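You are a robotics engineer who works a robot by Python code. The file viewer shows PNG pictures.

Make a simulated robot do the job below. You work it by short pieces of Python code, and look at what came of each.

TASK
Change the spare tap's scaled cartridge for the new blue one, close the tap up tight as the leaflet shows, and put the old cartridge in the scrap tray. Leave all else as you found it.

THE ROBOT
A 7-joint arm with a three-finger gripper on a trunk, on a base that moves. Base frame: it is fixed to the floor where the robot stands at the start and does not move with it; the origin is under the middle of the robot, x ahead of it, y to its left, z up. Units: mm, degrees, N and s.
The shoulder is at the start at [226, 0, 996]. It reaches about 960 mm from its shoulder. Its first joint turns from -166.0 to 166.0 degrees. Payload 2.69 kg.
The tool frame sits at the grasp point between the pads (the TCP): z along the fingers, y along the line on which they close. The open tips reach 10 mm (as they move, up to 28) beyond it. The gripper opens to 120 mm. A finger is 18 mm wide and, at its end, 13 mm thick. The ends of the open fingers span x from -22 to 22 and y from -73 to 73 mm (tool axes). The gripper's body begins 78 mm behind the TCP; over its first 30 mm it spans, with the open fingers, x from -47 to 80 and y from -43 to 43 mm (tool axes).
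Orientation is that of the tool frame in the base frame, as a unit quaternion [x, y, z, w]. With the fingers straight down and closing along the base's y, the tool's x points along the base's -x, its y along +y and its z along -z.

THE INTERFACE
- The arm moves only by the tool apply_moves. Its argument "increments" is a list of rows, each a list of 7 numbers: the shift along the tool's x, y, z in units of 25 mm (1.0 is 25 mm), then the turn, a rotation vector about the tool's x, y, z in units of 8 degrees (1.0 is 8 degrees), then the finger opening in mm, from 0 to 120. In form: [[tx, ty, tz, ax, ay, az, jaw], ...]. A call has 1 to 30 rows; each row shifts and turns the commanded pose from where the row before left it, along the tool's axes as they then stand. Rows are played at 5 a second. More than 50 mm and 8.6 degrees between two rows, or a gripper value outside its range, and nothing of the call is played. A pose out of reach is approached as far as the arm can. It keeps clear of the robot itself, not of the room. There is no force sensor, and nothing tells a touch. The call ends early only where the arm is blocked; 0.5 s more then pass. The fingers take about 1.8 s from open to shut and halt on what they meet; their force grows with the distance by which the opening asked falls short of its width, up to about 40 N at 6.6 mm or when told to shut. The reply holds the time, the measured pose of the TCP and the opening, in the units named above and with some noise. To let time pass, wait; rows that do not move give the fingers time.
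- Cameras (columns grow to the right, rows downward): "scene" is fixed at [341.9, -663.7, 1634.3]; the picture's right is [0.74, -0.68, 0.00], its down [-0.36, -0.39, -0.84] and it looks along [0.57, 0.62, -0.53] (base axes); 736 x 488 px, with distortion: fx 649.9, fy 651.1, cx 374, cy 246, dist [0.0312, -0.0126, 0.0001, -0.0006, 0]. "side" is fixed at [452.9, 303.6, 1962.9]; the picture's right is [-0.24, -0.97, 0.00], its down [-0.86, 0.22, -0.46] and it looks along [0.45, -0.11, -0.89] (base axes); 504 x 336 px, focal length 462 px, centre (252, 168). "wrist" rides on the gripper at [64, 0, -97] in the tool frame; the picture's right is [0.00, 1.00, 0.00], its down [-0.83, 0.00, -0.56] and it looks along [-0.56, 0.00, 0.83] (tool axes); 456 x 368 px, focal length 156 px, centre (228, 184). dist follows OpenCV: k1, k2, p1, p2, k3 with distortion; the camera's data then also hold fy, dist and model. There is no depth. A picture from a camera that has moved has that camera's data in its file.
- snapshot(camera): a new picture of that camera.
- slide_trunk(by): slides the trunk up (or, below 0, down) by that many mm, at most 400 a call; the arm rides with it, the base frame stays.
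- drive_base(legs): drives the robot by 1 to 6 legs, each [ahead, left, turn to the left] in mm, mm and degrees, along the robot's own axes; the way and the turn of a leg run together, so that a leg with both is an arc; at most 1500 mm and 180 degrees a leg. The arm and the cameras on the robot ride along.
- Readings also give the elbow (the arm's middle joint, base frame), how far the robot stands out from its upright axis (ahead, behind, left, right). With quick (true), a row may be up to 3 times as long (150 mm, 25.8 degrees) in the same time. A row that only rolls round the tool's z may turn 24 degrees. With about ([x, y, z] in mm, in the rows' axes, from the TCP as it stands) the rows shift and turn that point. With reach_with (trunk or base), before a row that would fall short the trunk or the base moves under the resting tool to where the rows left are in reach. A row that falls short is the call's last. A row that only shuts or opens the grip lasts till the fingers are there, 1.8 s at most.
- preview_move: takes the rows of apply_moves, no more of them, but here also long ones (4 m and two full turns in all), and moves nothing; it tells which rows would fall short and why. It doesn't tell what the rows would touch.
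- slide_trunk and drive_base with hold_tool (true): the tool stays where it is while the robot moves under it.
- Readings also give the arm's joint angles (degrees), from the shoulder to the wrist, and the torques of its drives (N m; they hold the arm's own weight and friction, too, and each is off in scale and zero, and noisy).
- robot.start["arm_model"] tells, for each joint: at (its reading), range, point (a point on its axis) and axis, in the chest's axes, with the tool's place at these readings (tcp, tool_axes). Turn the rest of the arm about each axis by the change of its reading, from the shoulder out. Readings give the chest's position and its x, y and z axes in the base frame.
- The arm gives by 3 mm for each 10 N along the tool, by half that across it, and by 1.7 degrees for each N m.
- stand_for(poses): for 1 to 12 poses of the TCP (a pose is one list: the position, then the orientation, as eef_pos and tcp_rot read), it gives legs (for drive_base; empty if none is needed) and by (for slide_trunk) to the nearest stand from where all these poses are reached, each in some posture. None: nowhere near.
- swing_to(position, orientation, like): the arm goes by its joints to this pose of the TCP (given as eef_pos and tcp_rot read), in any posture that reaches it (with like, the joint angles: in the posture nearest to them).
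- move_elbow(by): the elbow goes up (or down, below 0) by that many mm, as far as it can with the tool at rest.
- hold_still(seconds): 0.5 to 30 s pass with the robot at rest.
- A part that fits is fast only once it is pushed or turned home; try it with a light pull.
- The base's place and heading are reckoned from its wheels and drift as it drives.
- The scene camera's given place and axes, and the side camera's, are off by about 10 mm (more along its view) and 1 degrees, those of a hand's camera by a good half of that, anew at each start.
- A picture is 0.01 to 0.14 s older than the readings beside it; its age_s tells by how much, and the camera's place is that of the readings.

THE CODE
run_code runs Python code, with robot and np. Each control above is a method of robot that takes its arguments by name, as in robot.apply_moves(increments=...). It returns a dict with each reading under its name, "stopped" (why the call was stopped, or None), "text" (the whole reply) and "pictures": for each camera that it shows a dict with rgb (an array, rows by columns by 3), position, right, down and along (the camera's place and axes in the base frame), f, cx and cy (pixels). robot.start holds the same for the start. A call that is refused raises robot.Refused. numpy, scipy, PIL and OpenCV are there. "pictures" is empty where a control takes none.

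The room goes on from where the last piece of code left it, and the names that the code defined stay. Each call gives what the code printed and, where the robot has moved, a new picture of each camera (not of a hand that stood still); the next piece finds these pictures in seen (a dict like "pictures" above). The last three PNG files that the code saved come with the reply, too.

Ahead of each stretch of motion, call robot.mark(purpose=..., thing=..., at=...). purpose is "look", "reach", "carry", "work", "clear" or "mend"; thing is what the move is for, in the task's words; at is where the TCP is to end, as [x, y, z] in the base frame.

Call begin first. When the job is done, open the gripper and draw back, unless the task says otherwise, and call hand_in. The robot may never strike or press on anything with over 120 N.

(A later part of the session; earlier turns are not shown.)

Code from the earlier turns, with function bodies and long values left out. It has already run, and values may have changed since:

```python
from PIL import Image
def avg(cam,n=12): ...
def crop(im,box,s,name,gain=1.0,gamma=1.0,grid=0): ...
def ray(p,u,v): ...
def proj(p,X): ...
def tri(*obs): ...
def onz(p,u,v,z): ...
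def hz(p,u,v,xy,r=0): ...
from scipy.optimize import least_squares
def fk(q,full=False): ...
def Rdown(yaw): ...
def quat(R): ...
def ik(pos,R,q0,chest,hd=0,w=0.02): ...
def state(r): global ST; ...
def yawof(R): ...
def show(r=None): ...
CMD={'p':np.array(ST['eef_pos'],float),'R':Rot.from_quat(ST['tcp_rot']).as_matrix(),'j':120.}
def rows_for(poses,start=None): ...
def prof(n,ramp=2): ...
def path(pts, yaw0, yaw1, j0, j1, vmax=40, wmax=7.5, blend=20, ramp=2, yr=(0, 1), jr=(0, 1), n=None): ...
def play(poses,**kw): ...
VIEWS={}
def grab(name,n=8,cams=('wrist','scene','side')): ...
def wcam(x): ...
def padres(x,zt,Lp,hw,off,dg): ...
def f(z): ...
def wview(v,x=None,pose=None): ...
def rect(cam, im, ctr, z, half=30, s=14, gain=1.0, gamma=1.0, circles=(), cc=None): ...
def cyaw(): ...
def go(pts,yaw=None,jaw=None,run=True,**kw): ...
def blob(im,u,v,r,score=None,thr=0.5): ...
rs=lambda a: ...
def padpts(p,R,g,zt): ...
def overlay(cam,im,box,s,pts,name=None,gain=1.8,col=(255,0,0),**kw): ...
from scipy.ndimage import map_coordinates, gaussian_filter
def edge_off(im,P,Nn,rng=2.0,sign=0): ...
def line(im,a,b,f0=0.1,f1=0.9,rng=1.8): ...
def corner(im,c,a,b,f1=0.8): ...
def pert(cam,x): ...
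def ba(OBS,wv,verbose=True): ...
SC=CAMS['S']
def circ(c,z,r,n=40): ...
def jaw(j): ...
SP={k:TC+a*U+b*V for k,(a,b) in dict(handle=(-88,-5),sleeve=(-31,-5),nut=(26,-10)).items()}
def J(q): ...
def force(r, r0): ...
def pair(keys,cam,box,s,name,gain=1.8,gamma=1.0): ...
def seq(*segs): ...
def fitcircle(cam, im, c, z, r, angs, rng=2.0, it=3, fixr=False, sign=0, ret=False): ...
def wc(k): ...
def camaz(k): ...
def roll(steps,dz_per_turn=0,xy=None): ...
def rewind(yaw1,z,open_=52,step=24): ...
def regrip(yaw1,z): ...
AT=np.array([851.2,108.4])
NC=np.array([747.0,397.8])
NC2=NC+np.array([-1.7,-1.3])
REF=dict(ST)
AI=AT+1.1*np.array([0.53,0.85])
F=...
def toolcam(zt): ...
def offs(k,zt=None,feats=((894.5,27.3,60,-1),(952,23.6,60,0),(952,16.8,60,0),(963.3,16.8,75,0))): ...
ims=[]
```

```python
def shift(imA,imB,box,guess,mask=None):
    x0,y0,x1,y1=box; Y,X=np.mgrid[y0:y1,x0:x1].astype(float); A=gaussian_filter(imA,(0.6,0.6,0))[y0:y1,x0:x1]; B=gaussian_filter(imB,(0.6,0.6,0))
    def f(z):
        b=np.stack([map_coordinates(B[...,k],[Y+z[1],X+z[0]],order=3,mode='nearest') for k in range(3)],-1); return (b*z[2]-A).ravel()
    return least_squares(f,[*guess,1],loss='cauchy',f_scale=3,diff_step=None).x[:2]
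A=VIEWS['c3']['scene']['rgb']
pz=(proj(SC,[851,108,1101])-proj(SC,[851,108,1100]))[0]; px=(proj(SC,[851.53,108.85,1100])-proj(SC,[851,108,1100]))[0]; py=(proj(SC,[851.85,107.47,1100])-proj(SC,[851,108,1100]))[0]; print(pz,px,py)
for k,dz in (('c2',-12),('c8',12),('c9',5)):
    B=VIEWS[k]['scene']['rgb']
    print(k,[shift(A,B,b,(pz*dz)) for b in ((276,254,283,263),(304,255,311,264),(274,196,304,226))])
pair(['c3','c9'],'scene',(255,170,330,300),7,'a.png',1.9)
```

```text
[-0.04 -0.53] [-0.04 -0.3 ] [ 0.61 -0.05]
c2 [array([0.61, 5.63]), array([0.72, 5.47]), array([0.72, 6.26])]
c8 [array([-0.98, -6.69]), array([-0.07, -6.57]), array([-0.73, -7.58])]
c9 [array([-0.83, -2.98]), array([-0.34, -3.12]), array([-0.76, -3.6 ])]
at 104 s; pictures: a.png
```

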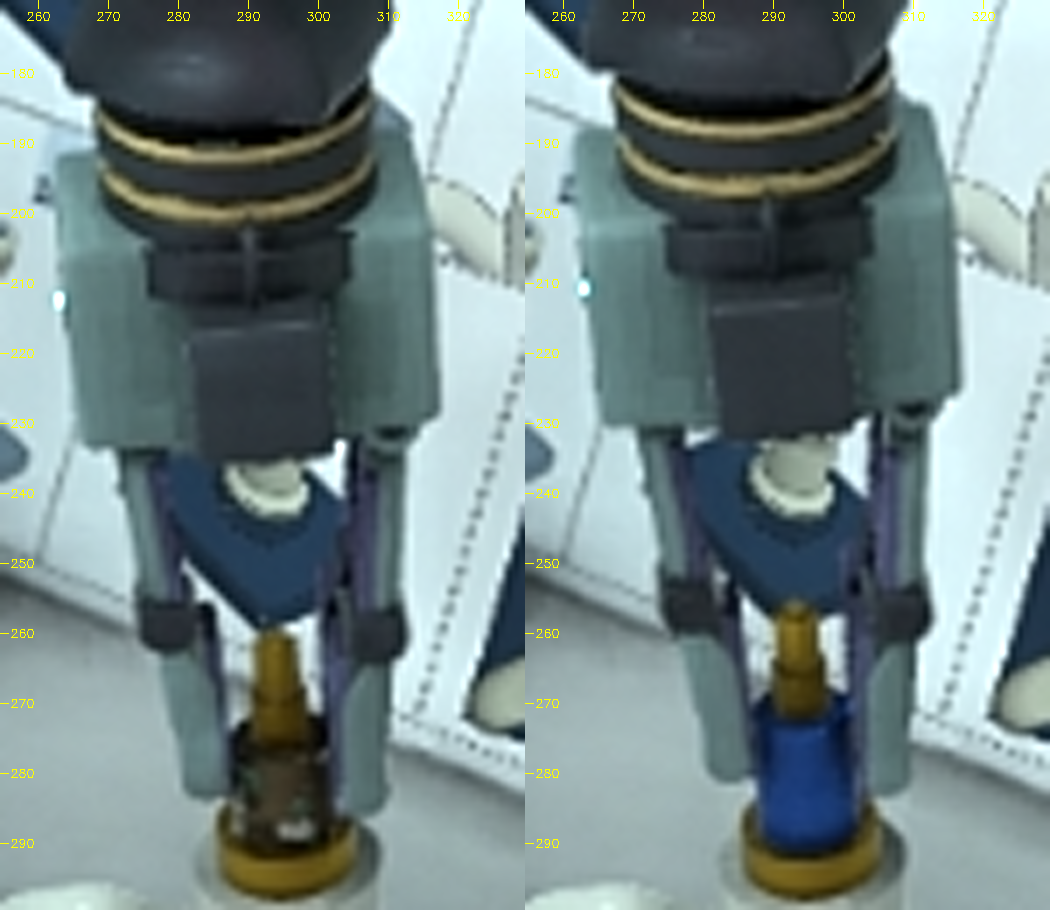

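```python
AI=AT-0.2*np.array([0.53,0.85])
play([(np.array([*AI,1010]),Rdown(238),0),(np.array([*AI,1009.5]),Rdown(242),0),(np.array([*AI,1009]),Rdown(238),0)]); F=force(ST,REF); print(F)
v=grab('c10',n=6,cams=('wrist','scene')); print(offs('c10').tolist())
pair(['c9','c10'],'wrist',(195,105,255,205),7,'a.png',1.8)
pair(['c9','c10'],'scene',(265,240,325,320),10,'b.png',1.9)
```

```text
t 105.3 pos [850.4, 107.9, 1008.9] yaw -122.0 tilt [0.16, -0.04] gap 24.7 stopped None 
   q [-46.9, 111.7, 76.2, 98.4, 66.3, 99.4, -114.5] tq [-1.41, 15.19, -7.65, -4.37, 0.84, -0.01, -0.01]
   cmd [851.09, 108.23, 1009.0] err [-0.69, -0.33, -0.1]
(array([ 2. ,  1.8, -0.5]), np.float64(0.09))
[[2.67, -0.13], [2.33, -0.02], [-1.05, -0.09], [2.37, -0.21]]
at 105 s; pictures: scene, wrist, side, a.png, b.png
```

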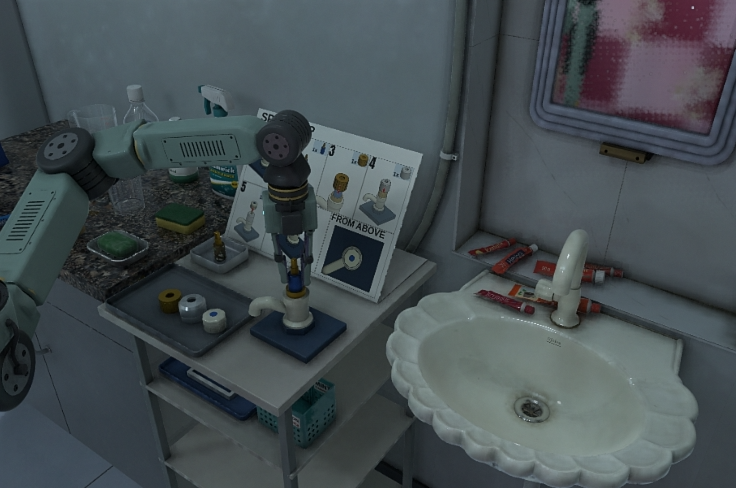

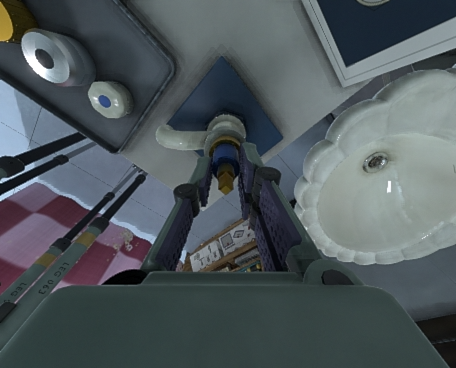

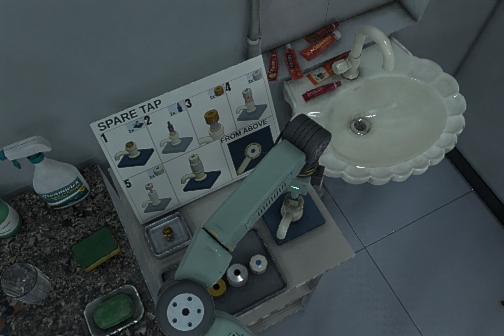

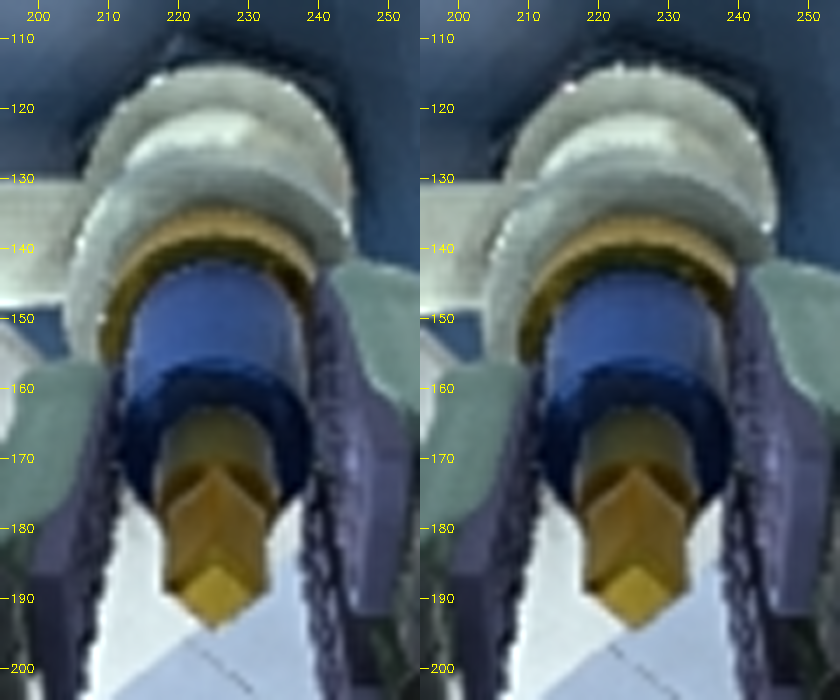

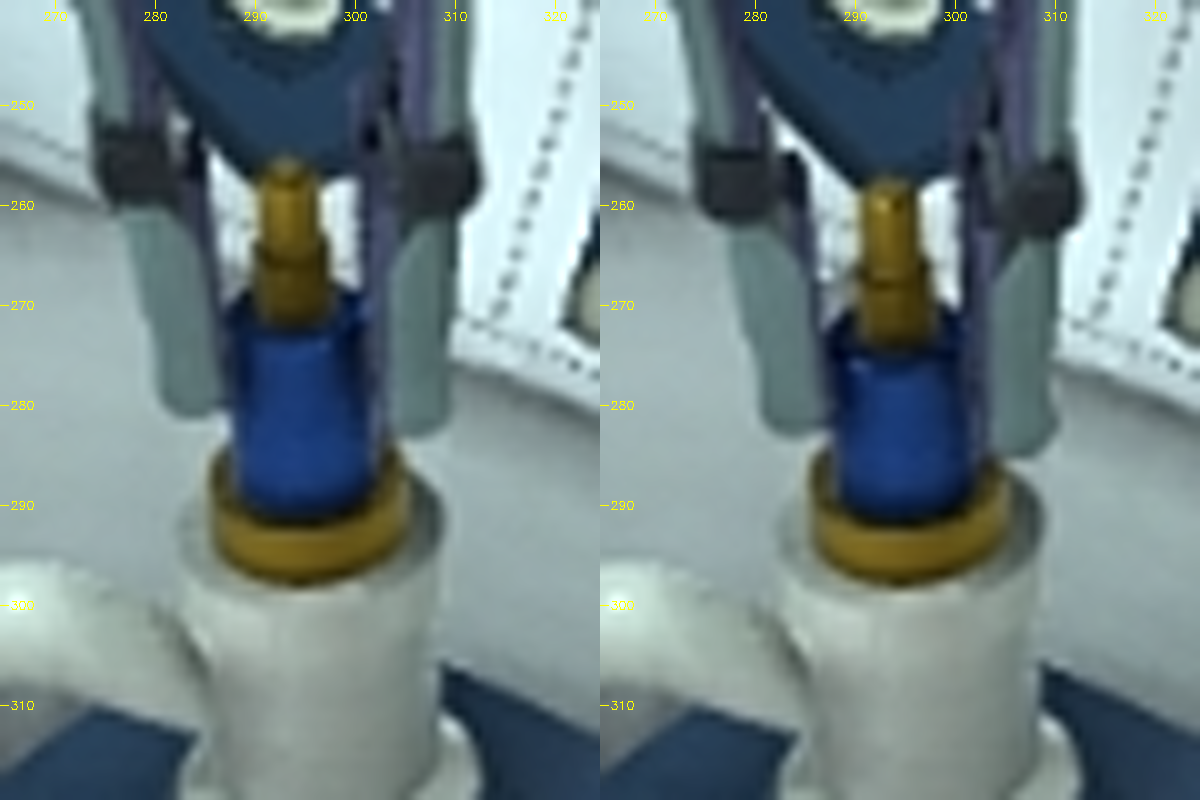

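```python
AI=AT+np.array([-0.4,-0.6])
play([(np.array([*AI,z]),Rdown(238),0) for z in (1006,1002.5,999,996,994,992.5)]); F=force(ST,REF); print(F)
v=grab('c11',n=6,cams=('wrist','scene')); print(offs('c11').tolist())
pair(['c2','c11'],'wrist',(195,105,255,205),7,'a.png',1.8)
pair(['c2','c11'],'scene',(265,240,325,320),10,'b.png',1.9)
```

```text
t 106.7 pos [850.4, 106.6, 994.4] yaw -122.0 tilt [0.06, -0.1] gap 24.7 stopped None 
   q [-47.2, 110.6, 77.4, 99.7, 67.2, 98.0, -114.8] tq [-2.49, 14.07, -7.21, -3.9, 0.93, 0.24, -0.07]
   cmd [850.8, 107.8, 992.5] err [-0.4, -1.2, 1.9]
(array([ 1.6,  3. , -2.5]), np.float64(0.03))
[[2.5, -0.04], [2.13, 0.02], [-1.74, -0.31], [2.12, -0.05]]
at 107 s; pictures: scene, wrist, side, a.png, b.png
```

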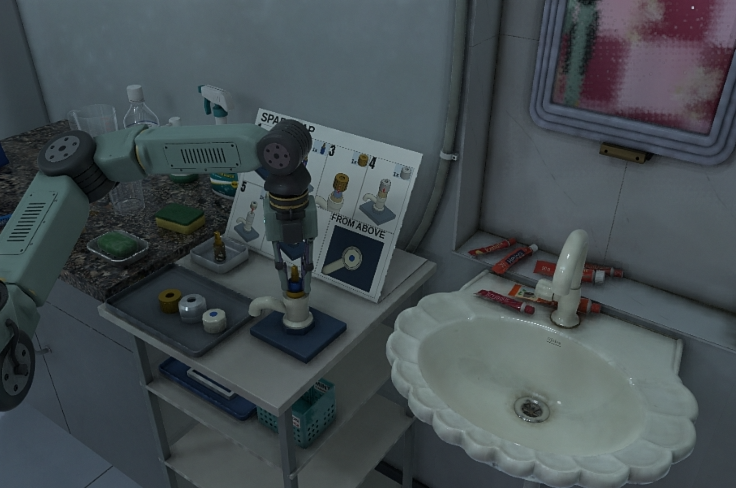

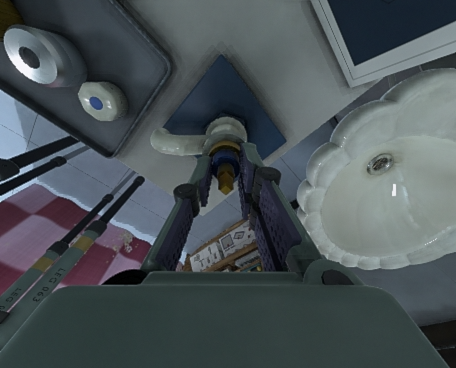

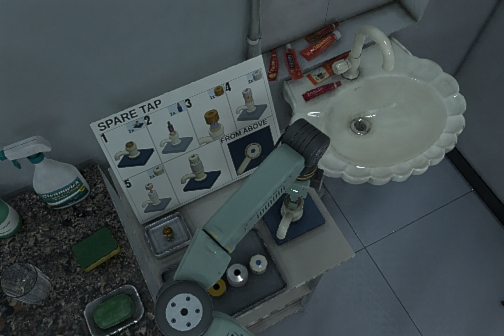

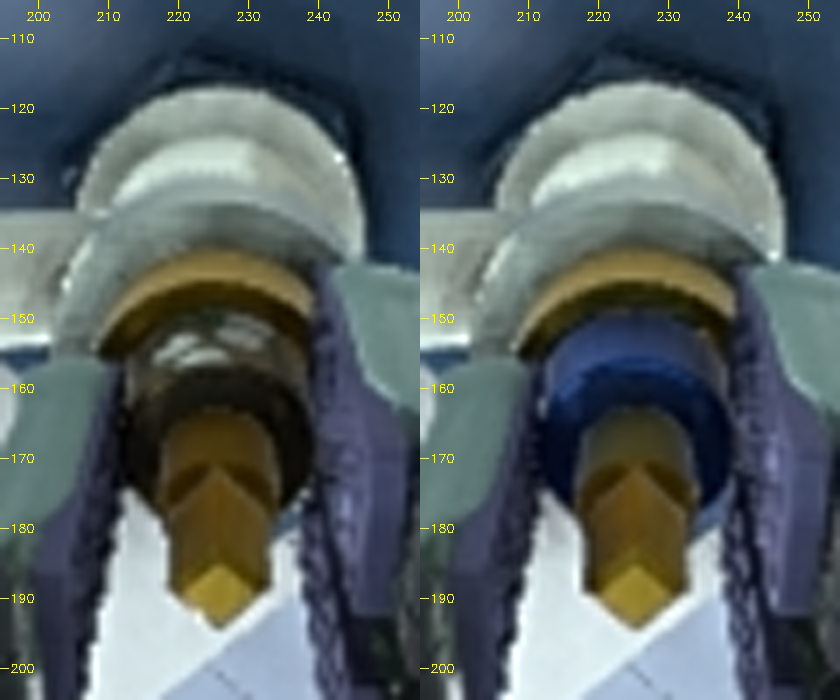

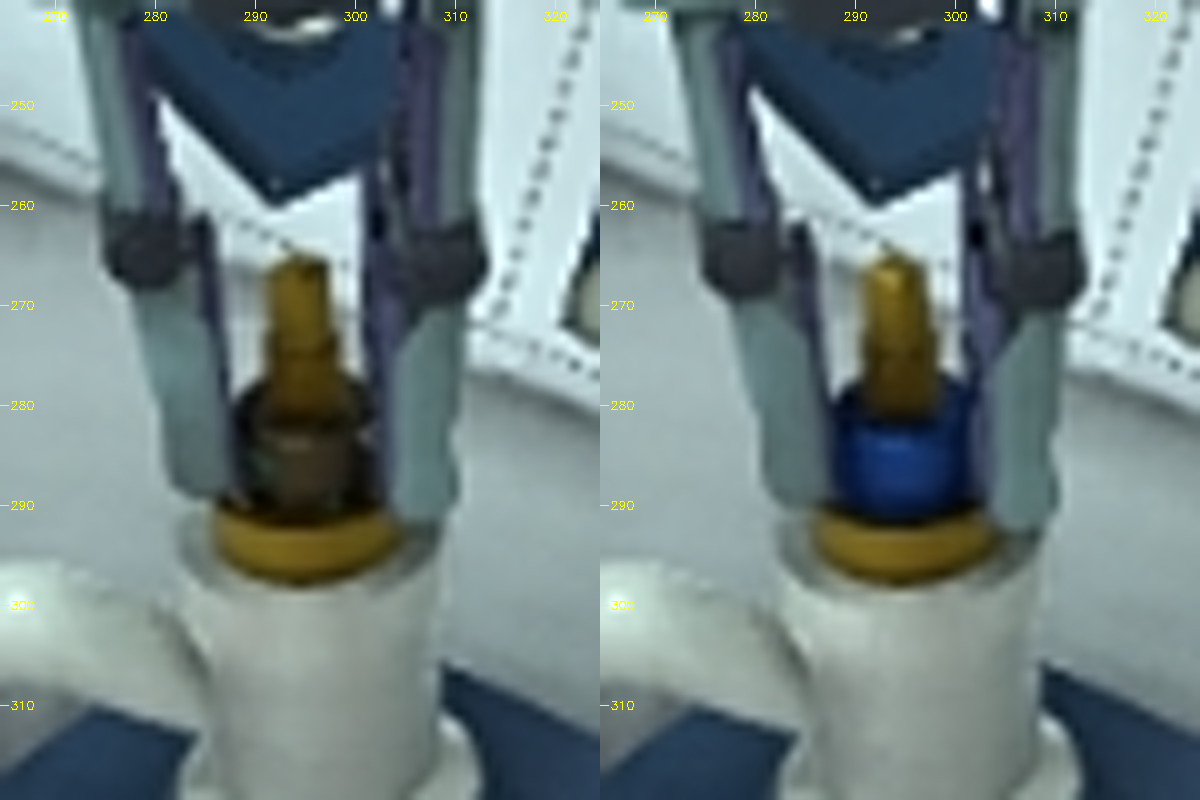

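```python
AI=AT+np.array([-0.7,-1.1])
play([(np.array([*AI,z]),Rdown(238),0) for z in (991,989.5,988.5)]); F=force(ST,REF); print(F)
v=grab('c12',n=6,cams=('wrist','scene'))
pair(['c11','c12'],'wrist',(195,105,255,205),7,'a.png',1.8)
pair(['c11','c12'],'scene',(265,240,325,320),10,'b.png',1.9)
```

```text
t 107.3 pos [850.2, 106.5, 994.3] yaw -121.8 tilt [0.47, -0.13] gap 24.7 stopped None 
   q [-47.2, 110.7, 77.4, 99.9, 67.5, 97.9, -115.0] tq [0.19, 12.35, -4.59, -2.48, 0.3, -0.34, -0.06]
   cmd [850.5, 107.3, 988.5] err [-0.3, -0.8, 5.8]
(array([  0.9,  -0.9, -10.3]), np.float64(0.04))
at 107 s; pictures: scene, wrist, side, a.png, b.png
```

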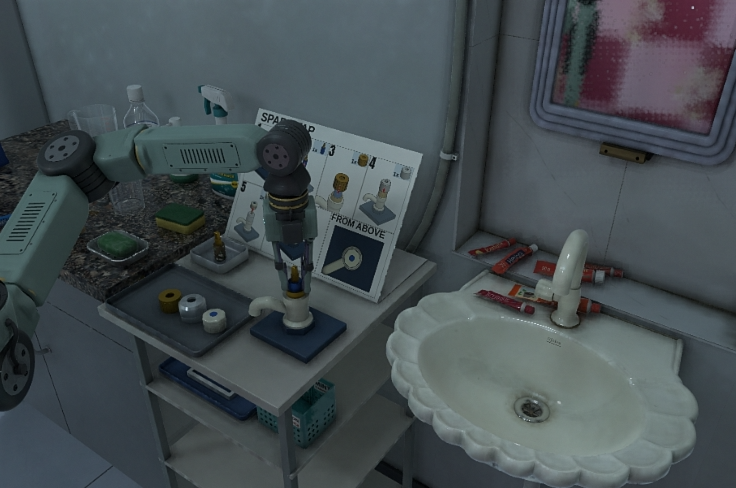

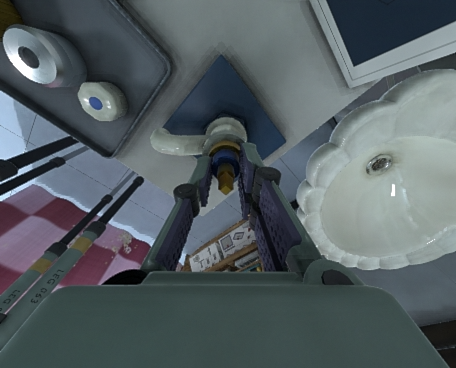

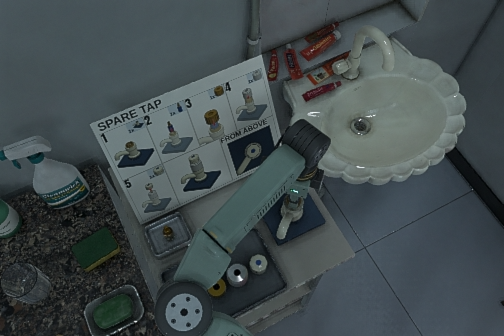

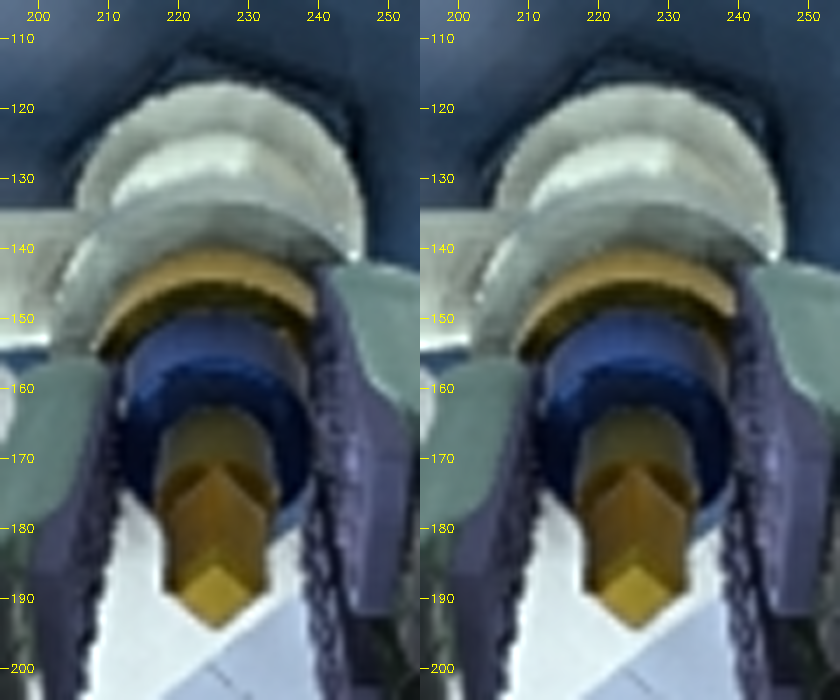

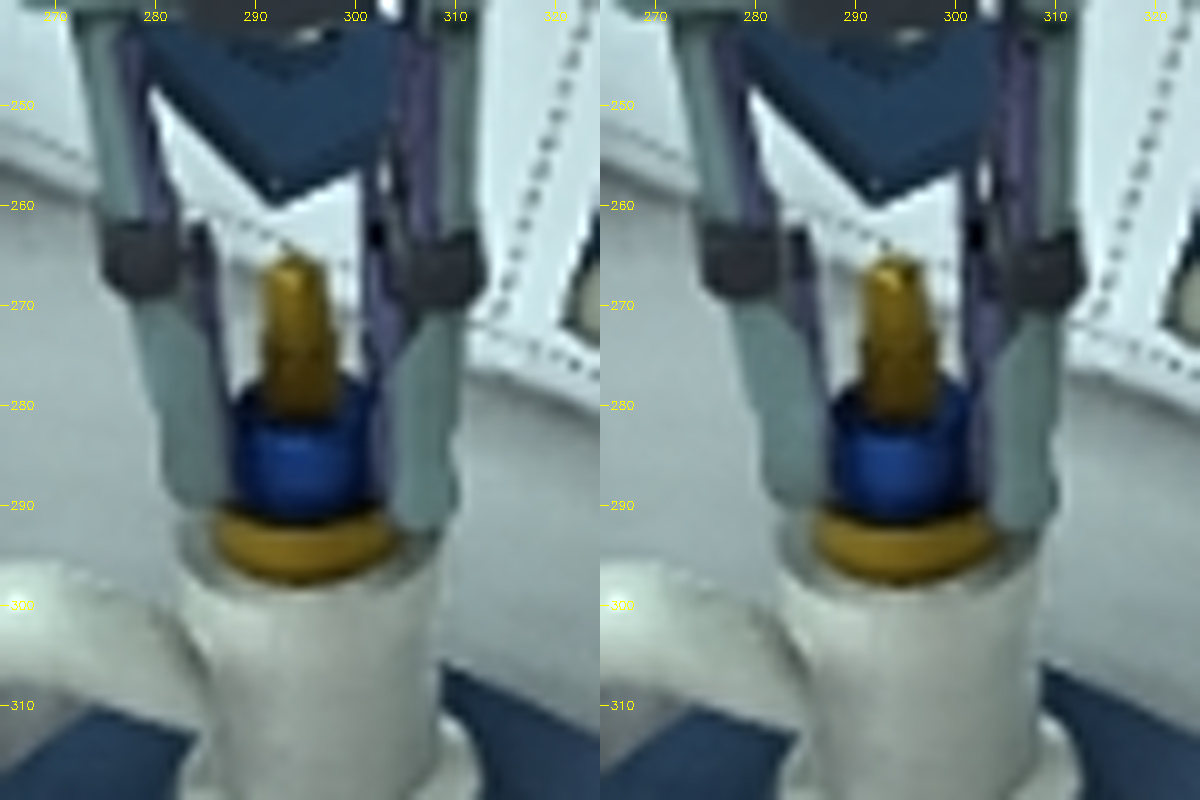

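```python
robot.mark(purpose='clear',thing='new blue cartridge',at=[*AI,1050])
play([(np.array([*AI,994]),Rdown(238),0),(np.array([*AI,994]),Rdown(238),44)])
robot.mark(purpose='reach',thing='brass nut',at=[*SP['nut'],899])
go([(*AI,1070),(*SP['nut'],1020),(*SP['nut'],899.5)],yaw=283,jaw=56,blend=32,vmax=34,ramp=3,jr=(0.2,0.6),yr=(0.15,0.75))
v=grab('m1',n=6)
pair(['n19','m1'],'wrist',(180,120,270,220),7,'a.png',1.8)
pair(['n17','m1'],'scene',(275,255,315,305),14,'b.png',1.9)
```

```text
t 108.2 pos [850.4, 106.4, 994.3] yaw -121.8 tilt [0.36, 0.07] gap 43.6 stopped None 
   q [-47.2, 110.8, 77.4, 99.9, 67.3, 97.9, -115.0] tq [-0.25, 15.35, -8.54, -3.59, 0.02, -0.05, -0.08]
   cmd [850.5, 107.3, 994.0] err [-0.1, -0.9, 0.3]
t 111.8 pos [713.6, 329.0, 899.7] yaw -77.1 tilt [-0.09, 0.07] gap 55.7 stopped None 
   q [-91.1, 102.3, 78.5, 126.1, 73.3, 91.9, -139.7] tq [-0.48, 12.15, -7.72, -2.7, 0.14, -0.12, -0.02]
   cmd [714.05, 330.36, 899.5] err [-0.45, -1.36, 0.2]
at 112 s; pictures: scene, wrist, side, a.png, b.png
```

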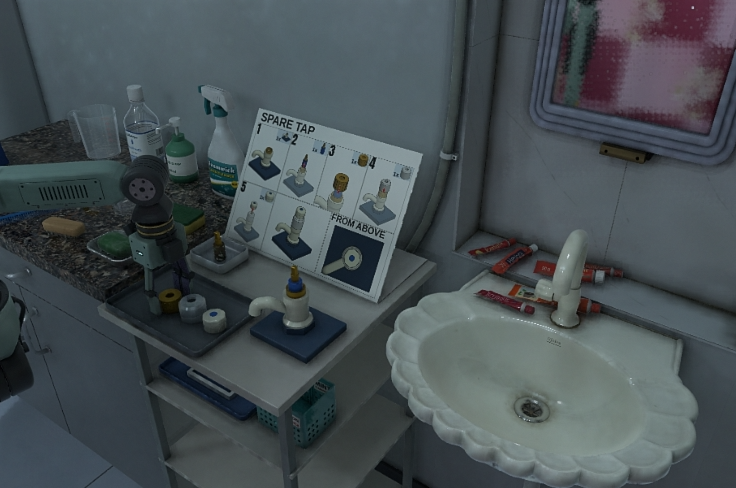

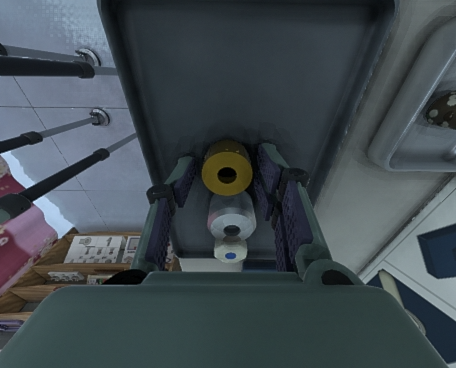

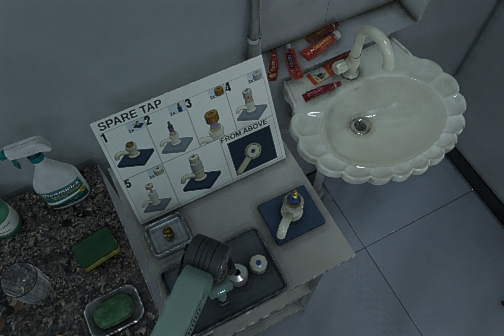

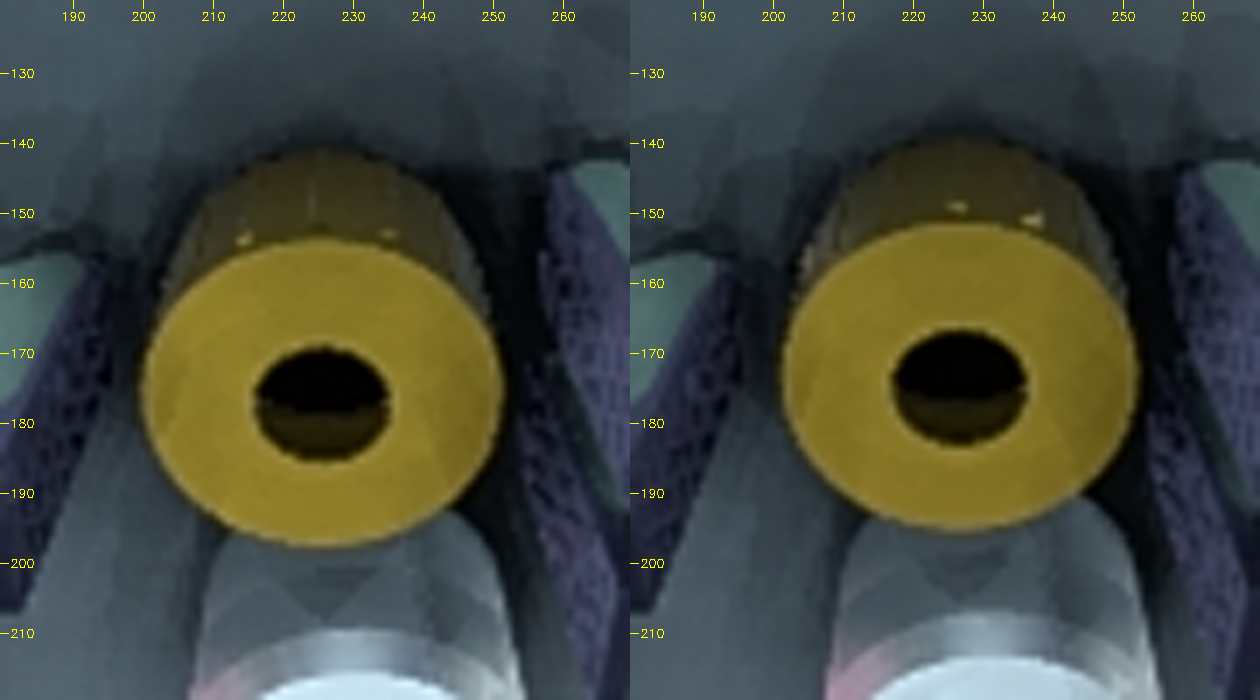

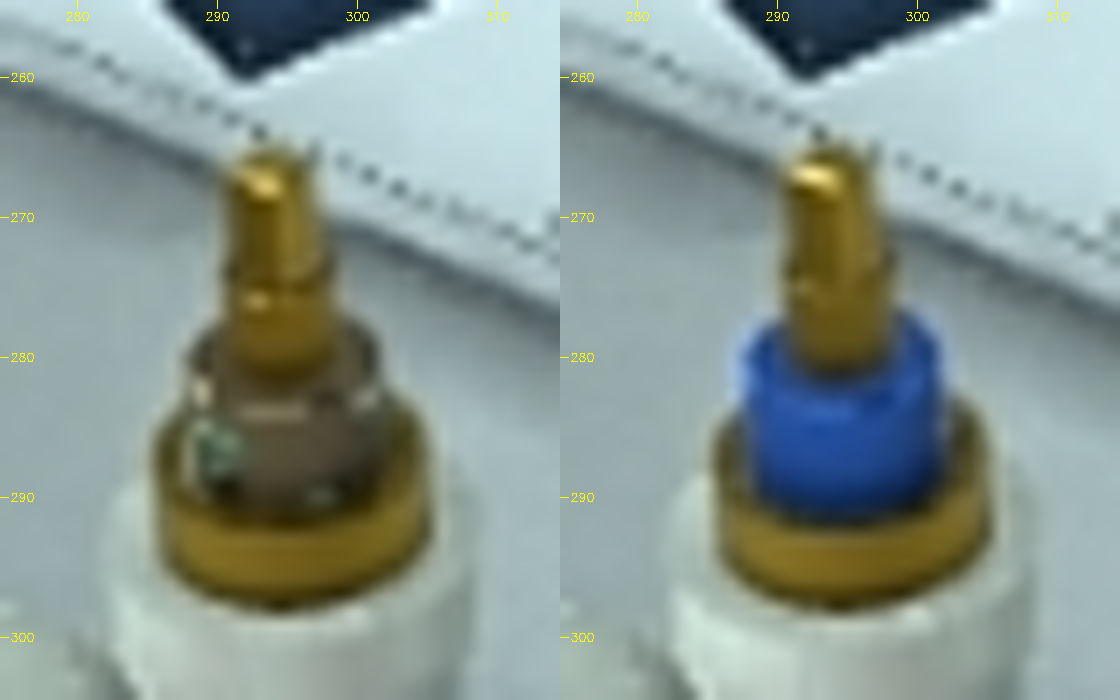

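```python
NP=SP['nut']+np.array([0.5,2.1])
play([(np.array([*NP,899.3]),Rdown(283),48),(np.array([*NP,899.3]),Rdown(283),0)])
v=grab('m2',n=4,cams=('wrist',))
AM_=np.array([851.3,108.6])
robot.mark(purpose='carry',thing='brass nut',at=[*AM_,993])
pl=path([CMD['p'],(*NP,1045),(*AM_,1085),(*AM_,1030)],283,283,0,0,blend=36,vmax=36,ramp=3)
pl+=[(np.array([*AM_,z]),Rdown(283),0) for z in (1021,1014,1009)]
play(pl); REF=dict(ST)
v=grab('m3',n=8,cams=('wrist','scene'))
pair(['n15','m2','m3'],'wrist',(195,105,255,205),7,'a.png',1.8)
pair(['n13','m3'],'scene',(265,240,325,320),10,'b.png',1.9)
ft=((894.5,27.3,60,-1),(952,23.6,60,0))
for k in ('n4','n7','n12','n15','n16','m3'): print(k,VIEWS[k]['st']['eef_pos'][2],offs(k,feats=ft).tolist())
```

```text
t 112.7 pos [714.1, 330.9, 900.5] yaw -77.0 tilt [-0.07, -0.09] gap 40.8 stopped None 
   q [-91.3, 102.2, 78.6, 125.7, 73.4, 92.0, -139.3] tq [-0.56, 13.01, -7.92, -2.89, 0.0, -0.01, -0.1]
   cmd [714.55, 332.46, 899.3] err [-0.45, -1.56, 1.2]
t 116.9 pos [851.5, 107.8, 1010.0] yaw -77.0 tilt [-0.07, -0.09] gap 40.8 stopped None 
   q [-48.0, 117.1, 80.4, 98.0, 61.8, 94.9, -156.9] tq [-0.83, 14.32, -8.31, -4.32, 0.1, -0.1, -0.09]
   cmd [851.3, 108.6, 1009.0] err [0.2, -0.8, 1.0]
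n4 988.9 [[0.56, 0.35], [0.44, 0.17]]
n7 989.8 [[1.19, 0.47], [1.09, 0.43]]
n12 993.6 [[0.84, 0.58], [0.69, 0.58]]
n15 995.9 [[0.96, -0.27], [0.66, -0.24]]
n16 1029.4 [[0.92, -0.17], [1.25, -1.06]]
m3 1010.0 [[1.67, 0.39], [1.33, 0.18]]
at 117 s; pictures: scene, wrist, side, a.png, b.png
```

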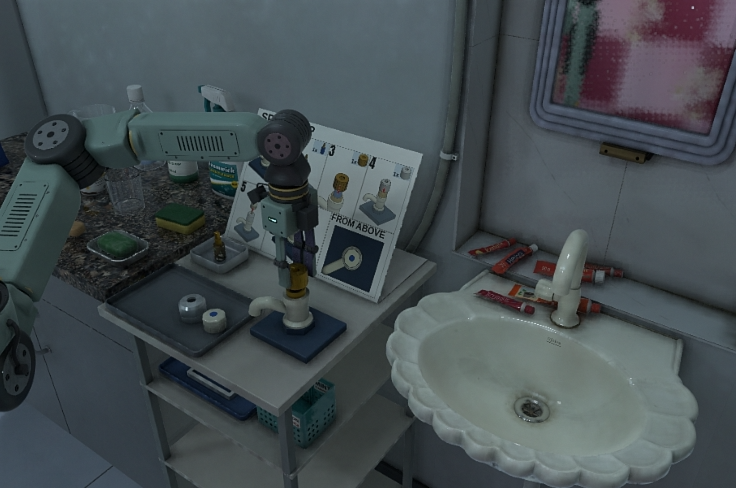

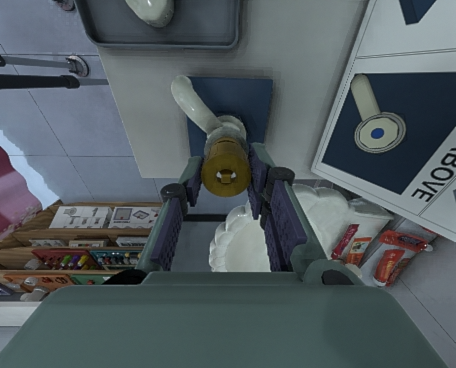

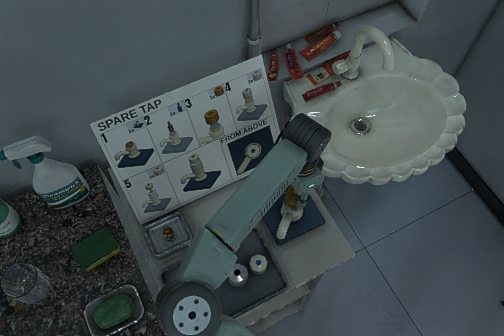

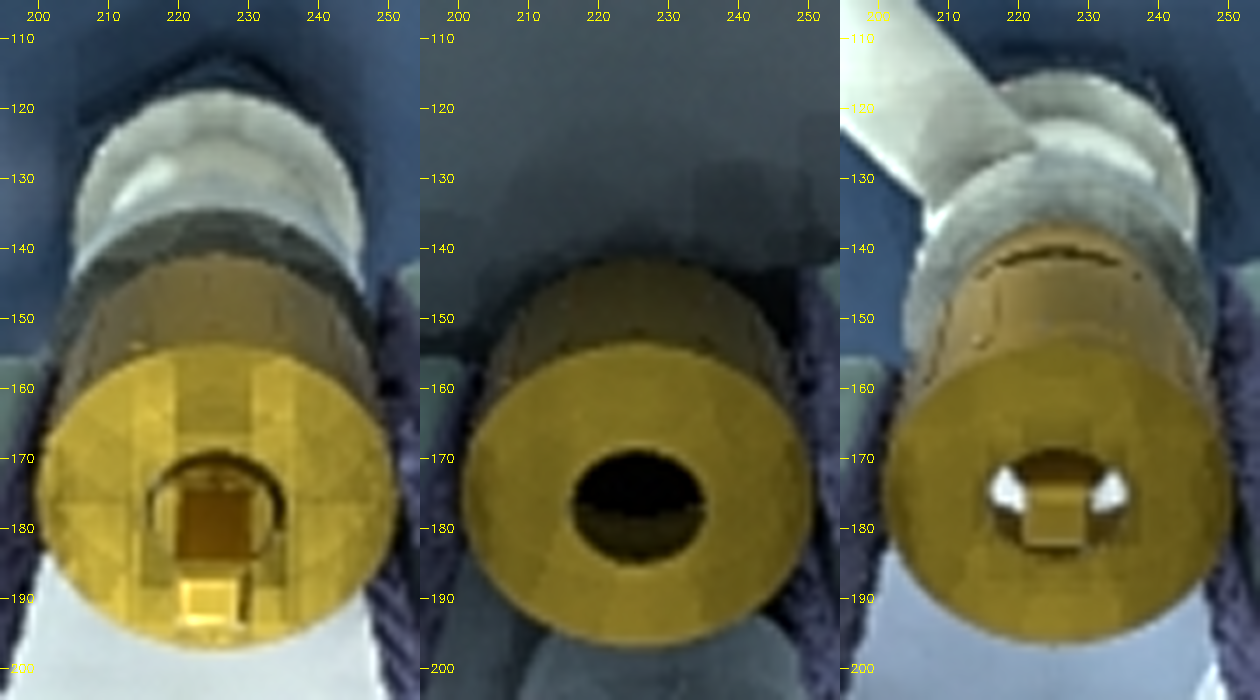

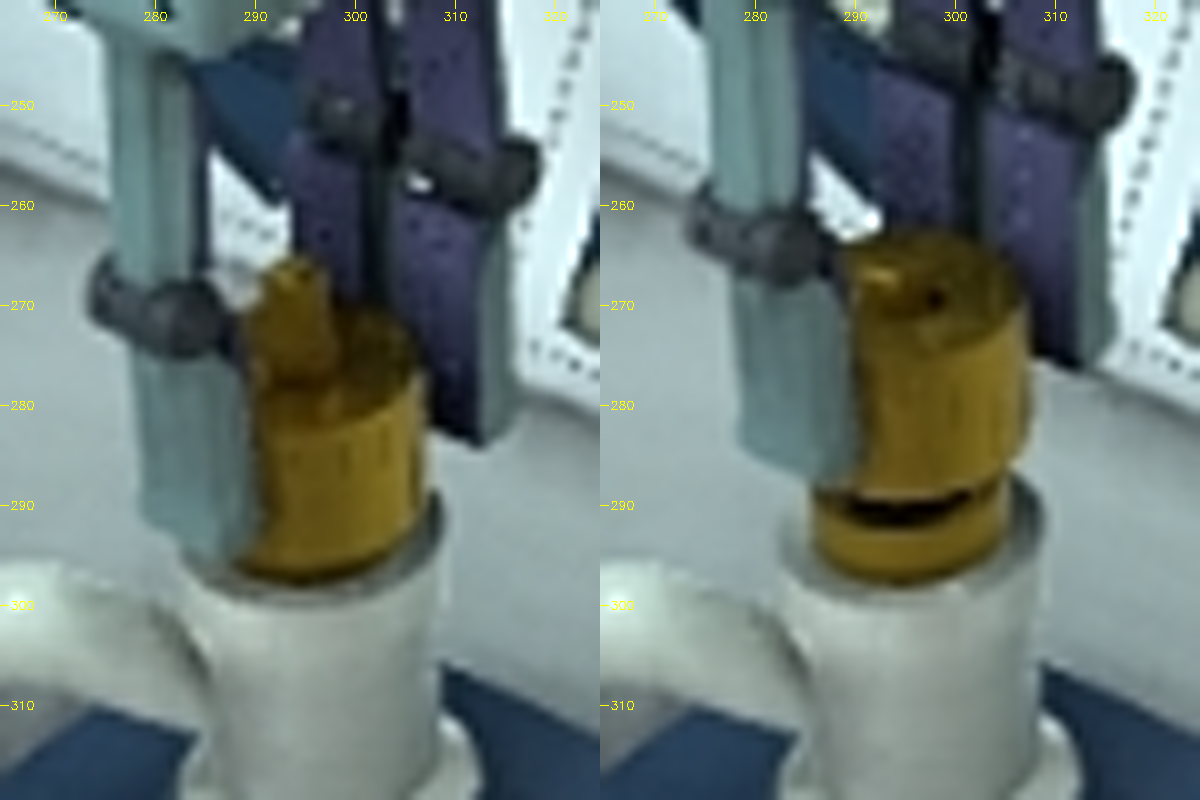

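```python
AM_=np.array([851.2,108.9])
robot.mark(purpose='work',thing='brass nut',at=[*AM_,988])
play([(np.array([*AM_,z]),Rdown(y),0) for z,y in ((1005,283),(1001,283),(997.5,281),(994.5,277),(992,272),(990.5,266))]); CMD['yaw']=266
F=force(ST,REF); print(F)
v=grab('m4',n=6,cams=('wrist','scene'))
pair(['n13','n14','m4'],'wrist',(195,105,255,205),7,'a.png',1.8)
pair(['n13','m4'],'scene',(265,240,325,320),10,'b.png',1.9)
```

```text
t 118.4 pos [850.4, 109.7, 995.5] yaw -93.6 tilt [0.01, 0.16] gap 40.8 stopped None 
   q [-47.8, 114.2, 79.9, 99.4, 64.5, 95.4, -141.6] tq [1.63, 11.34, -5.5, -1.21, -0.88, -0.21, 0.0]
   cmd [851.2, 108.9, 990.5] err [-0.8, 0.8, 5.0]
(array([ -3.3,  -3.3, -10.2]), np.float64(0.09))
at 118 s; pictures: scene, wrist, side, a.png, b.png
```

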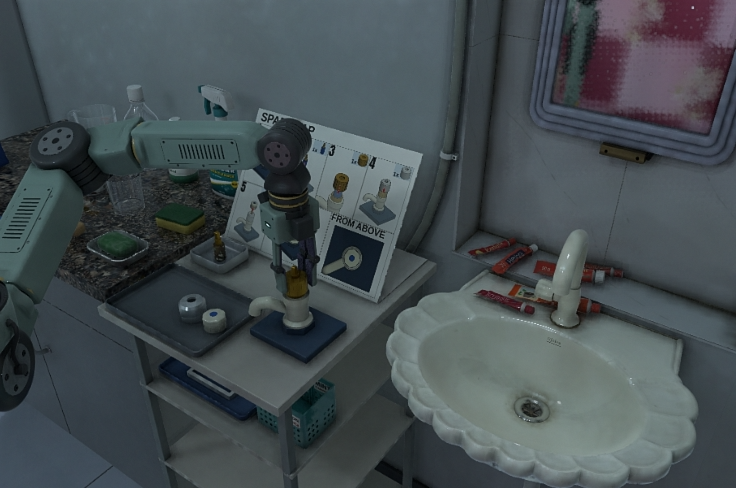

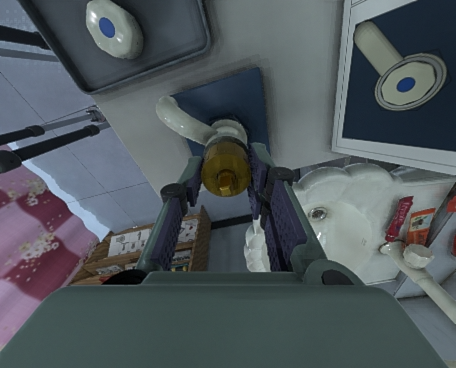

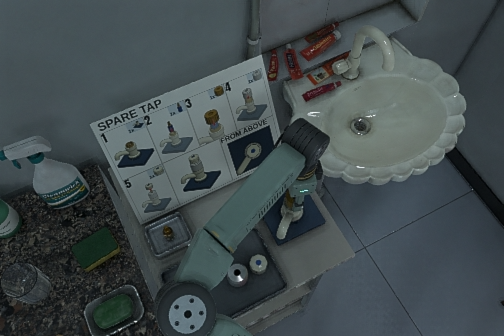

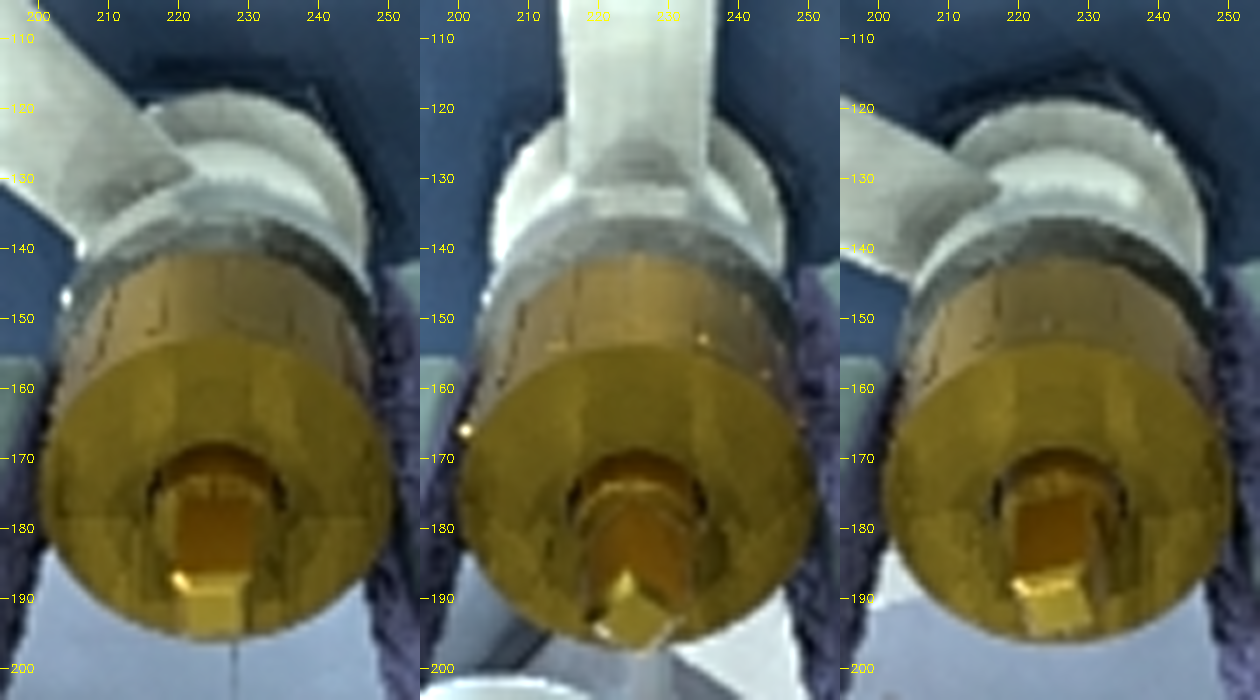

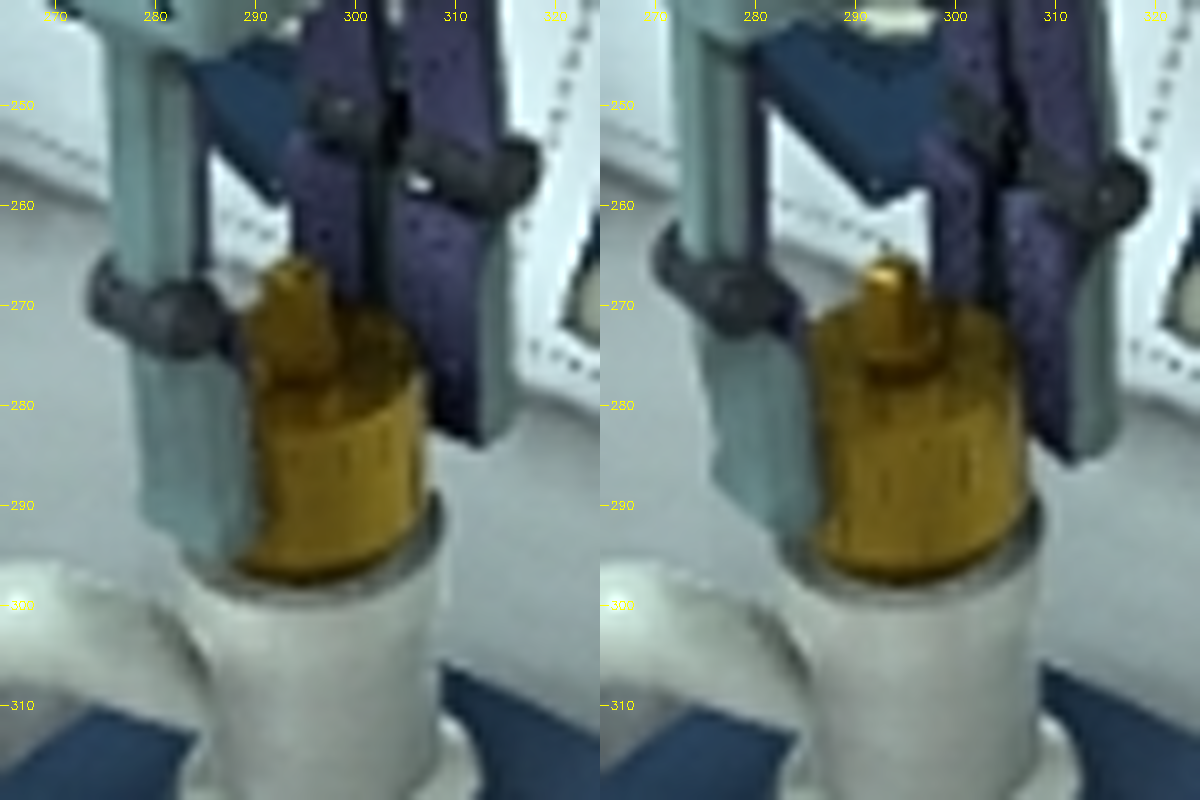

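```python
def nut_v(k):
    im=VIEWS[k]['scene']['rgb']; out=[]
    for u in (299,300,301):
        g=np.gradient(gaussian_filter(np.interp(np.arange(0,33,0.05),np.arange(34),im[270:304,u,0]),10)); out.append(round(270+(180+np.argmax(g[180:330]))*0.05,2))
    return out
roll([-10,-16,-20,-20,-20,-20,-20,-20,-12,-5],-0.5,xy=(851.4,109.0)); print(force(ST,VIEWS['n4']['st']))
v=grab('m5',n=6,cams=('wrist','scene')); TIN=17+163
roll([-10,-18,-22,-22,-22,-22,-17,-8],1.25); print(force(ST,VIEWS['n1']['st'])); TIN+=141
v=grab('m6',n=6,cams=('wrist','scene'))
for k in ('n4','n12','n13','m4','m5'): print(k,nut_v(k))
pair(['n12','m5','n14','m6'],'wrist',(200,125,250,205),7,'a.png',1.8)
pair(['n14','m6'],'scene',(265,240,325,320),10,'b.png',1.9)
```

```text
t 120.9 pos [851.4, 107.5, 994.5] yaw 102.9 tilt [0.27, -0.21] gap 40.8 stopped None 
   q [-45.6, 105.0, 72.8, 99.4, 71.8, 103.6, 18.3] tq [0.47, 12.67, -5.89, -0.5, -0.92, 0.69, -0.01]
   cmd [851.4, 109.0, 990.73] err [0.0, -1.5, 3.77]
(array([-6. , -0.4, -7.7]), np.float64(0.02))
t 122.8 pos [851.1, 109.6, 994.4] yaw -37.7 tilt [-0.18, 0.18] gap 40.8 stopped None 
   q [-44.8, 103.3, 71.3, 99.2, 73.1, 106.0, 158.4] tq [1.54, 12.98, -6.44, -1.74, 0.17, -0.89, -0.04]
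   cmd [851.4, 109.0, 990.24] err [-0.3, 0.6, 4.16]
(array([ 2.2, -3.4, -8. ]), np.float64(0.01))
n4 [np.float64(284.4), np.float64(283.95), np.float64(283.5)]
n12 [np.float64(282.35), np.float64(282.15), np.float64(281.65)]
n13 [np.float64(281.85), np.float64(281.55), np.float64(281.4)]
m4 [np.float64(281.55), np.float64(281.45), np.float64(281.1)]
m5 [np.float64(282.25), np.float64(281.8), np.float64(281.45)]
at 123 s; pictures: scene, wrist, side, a.png, b.png
```

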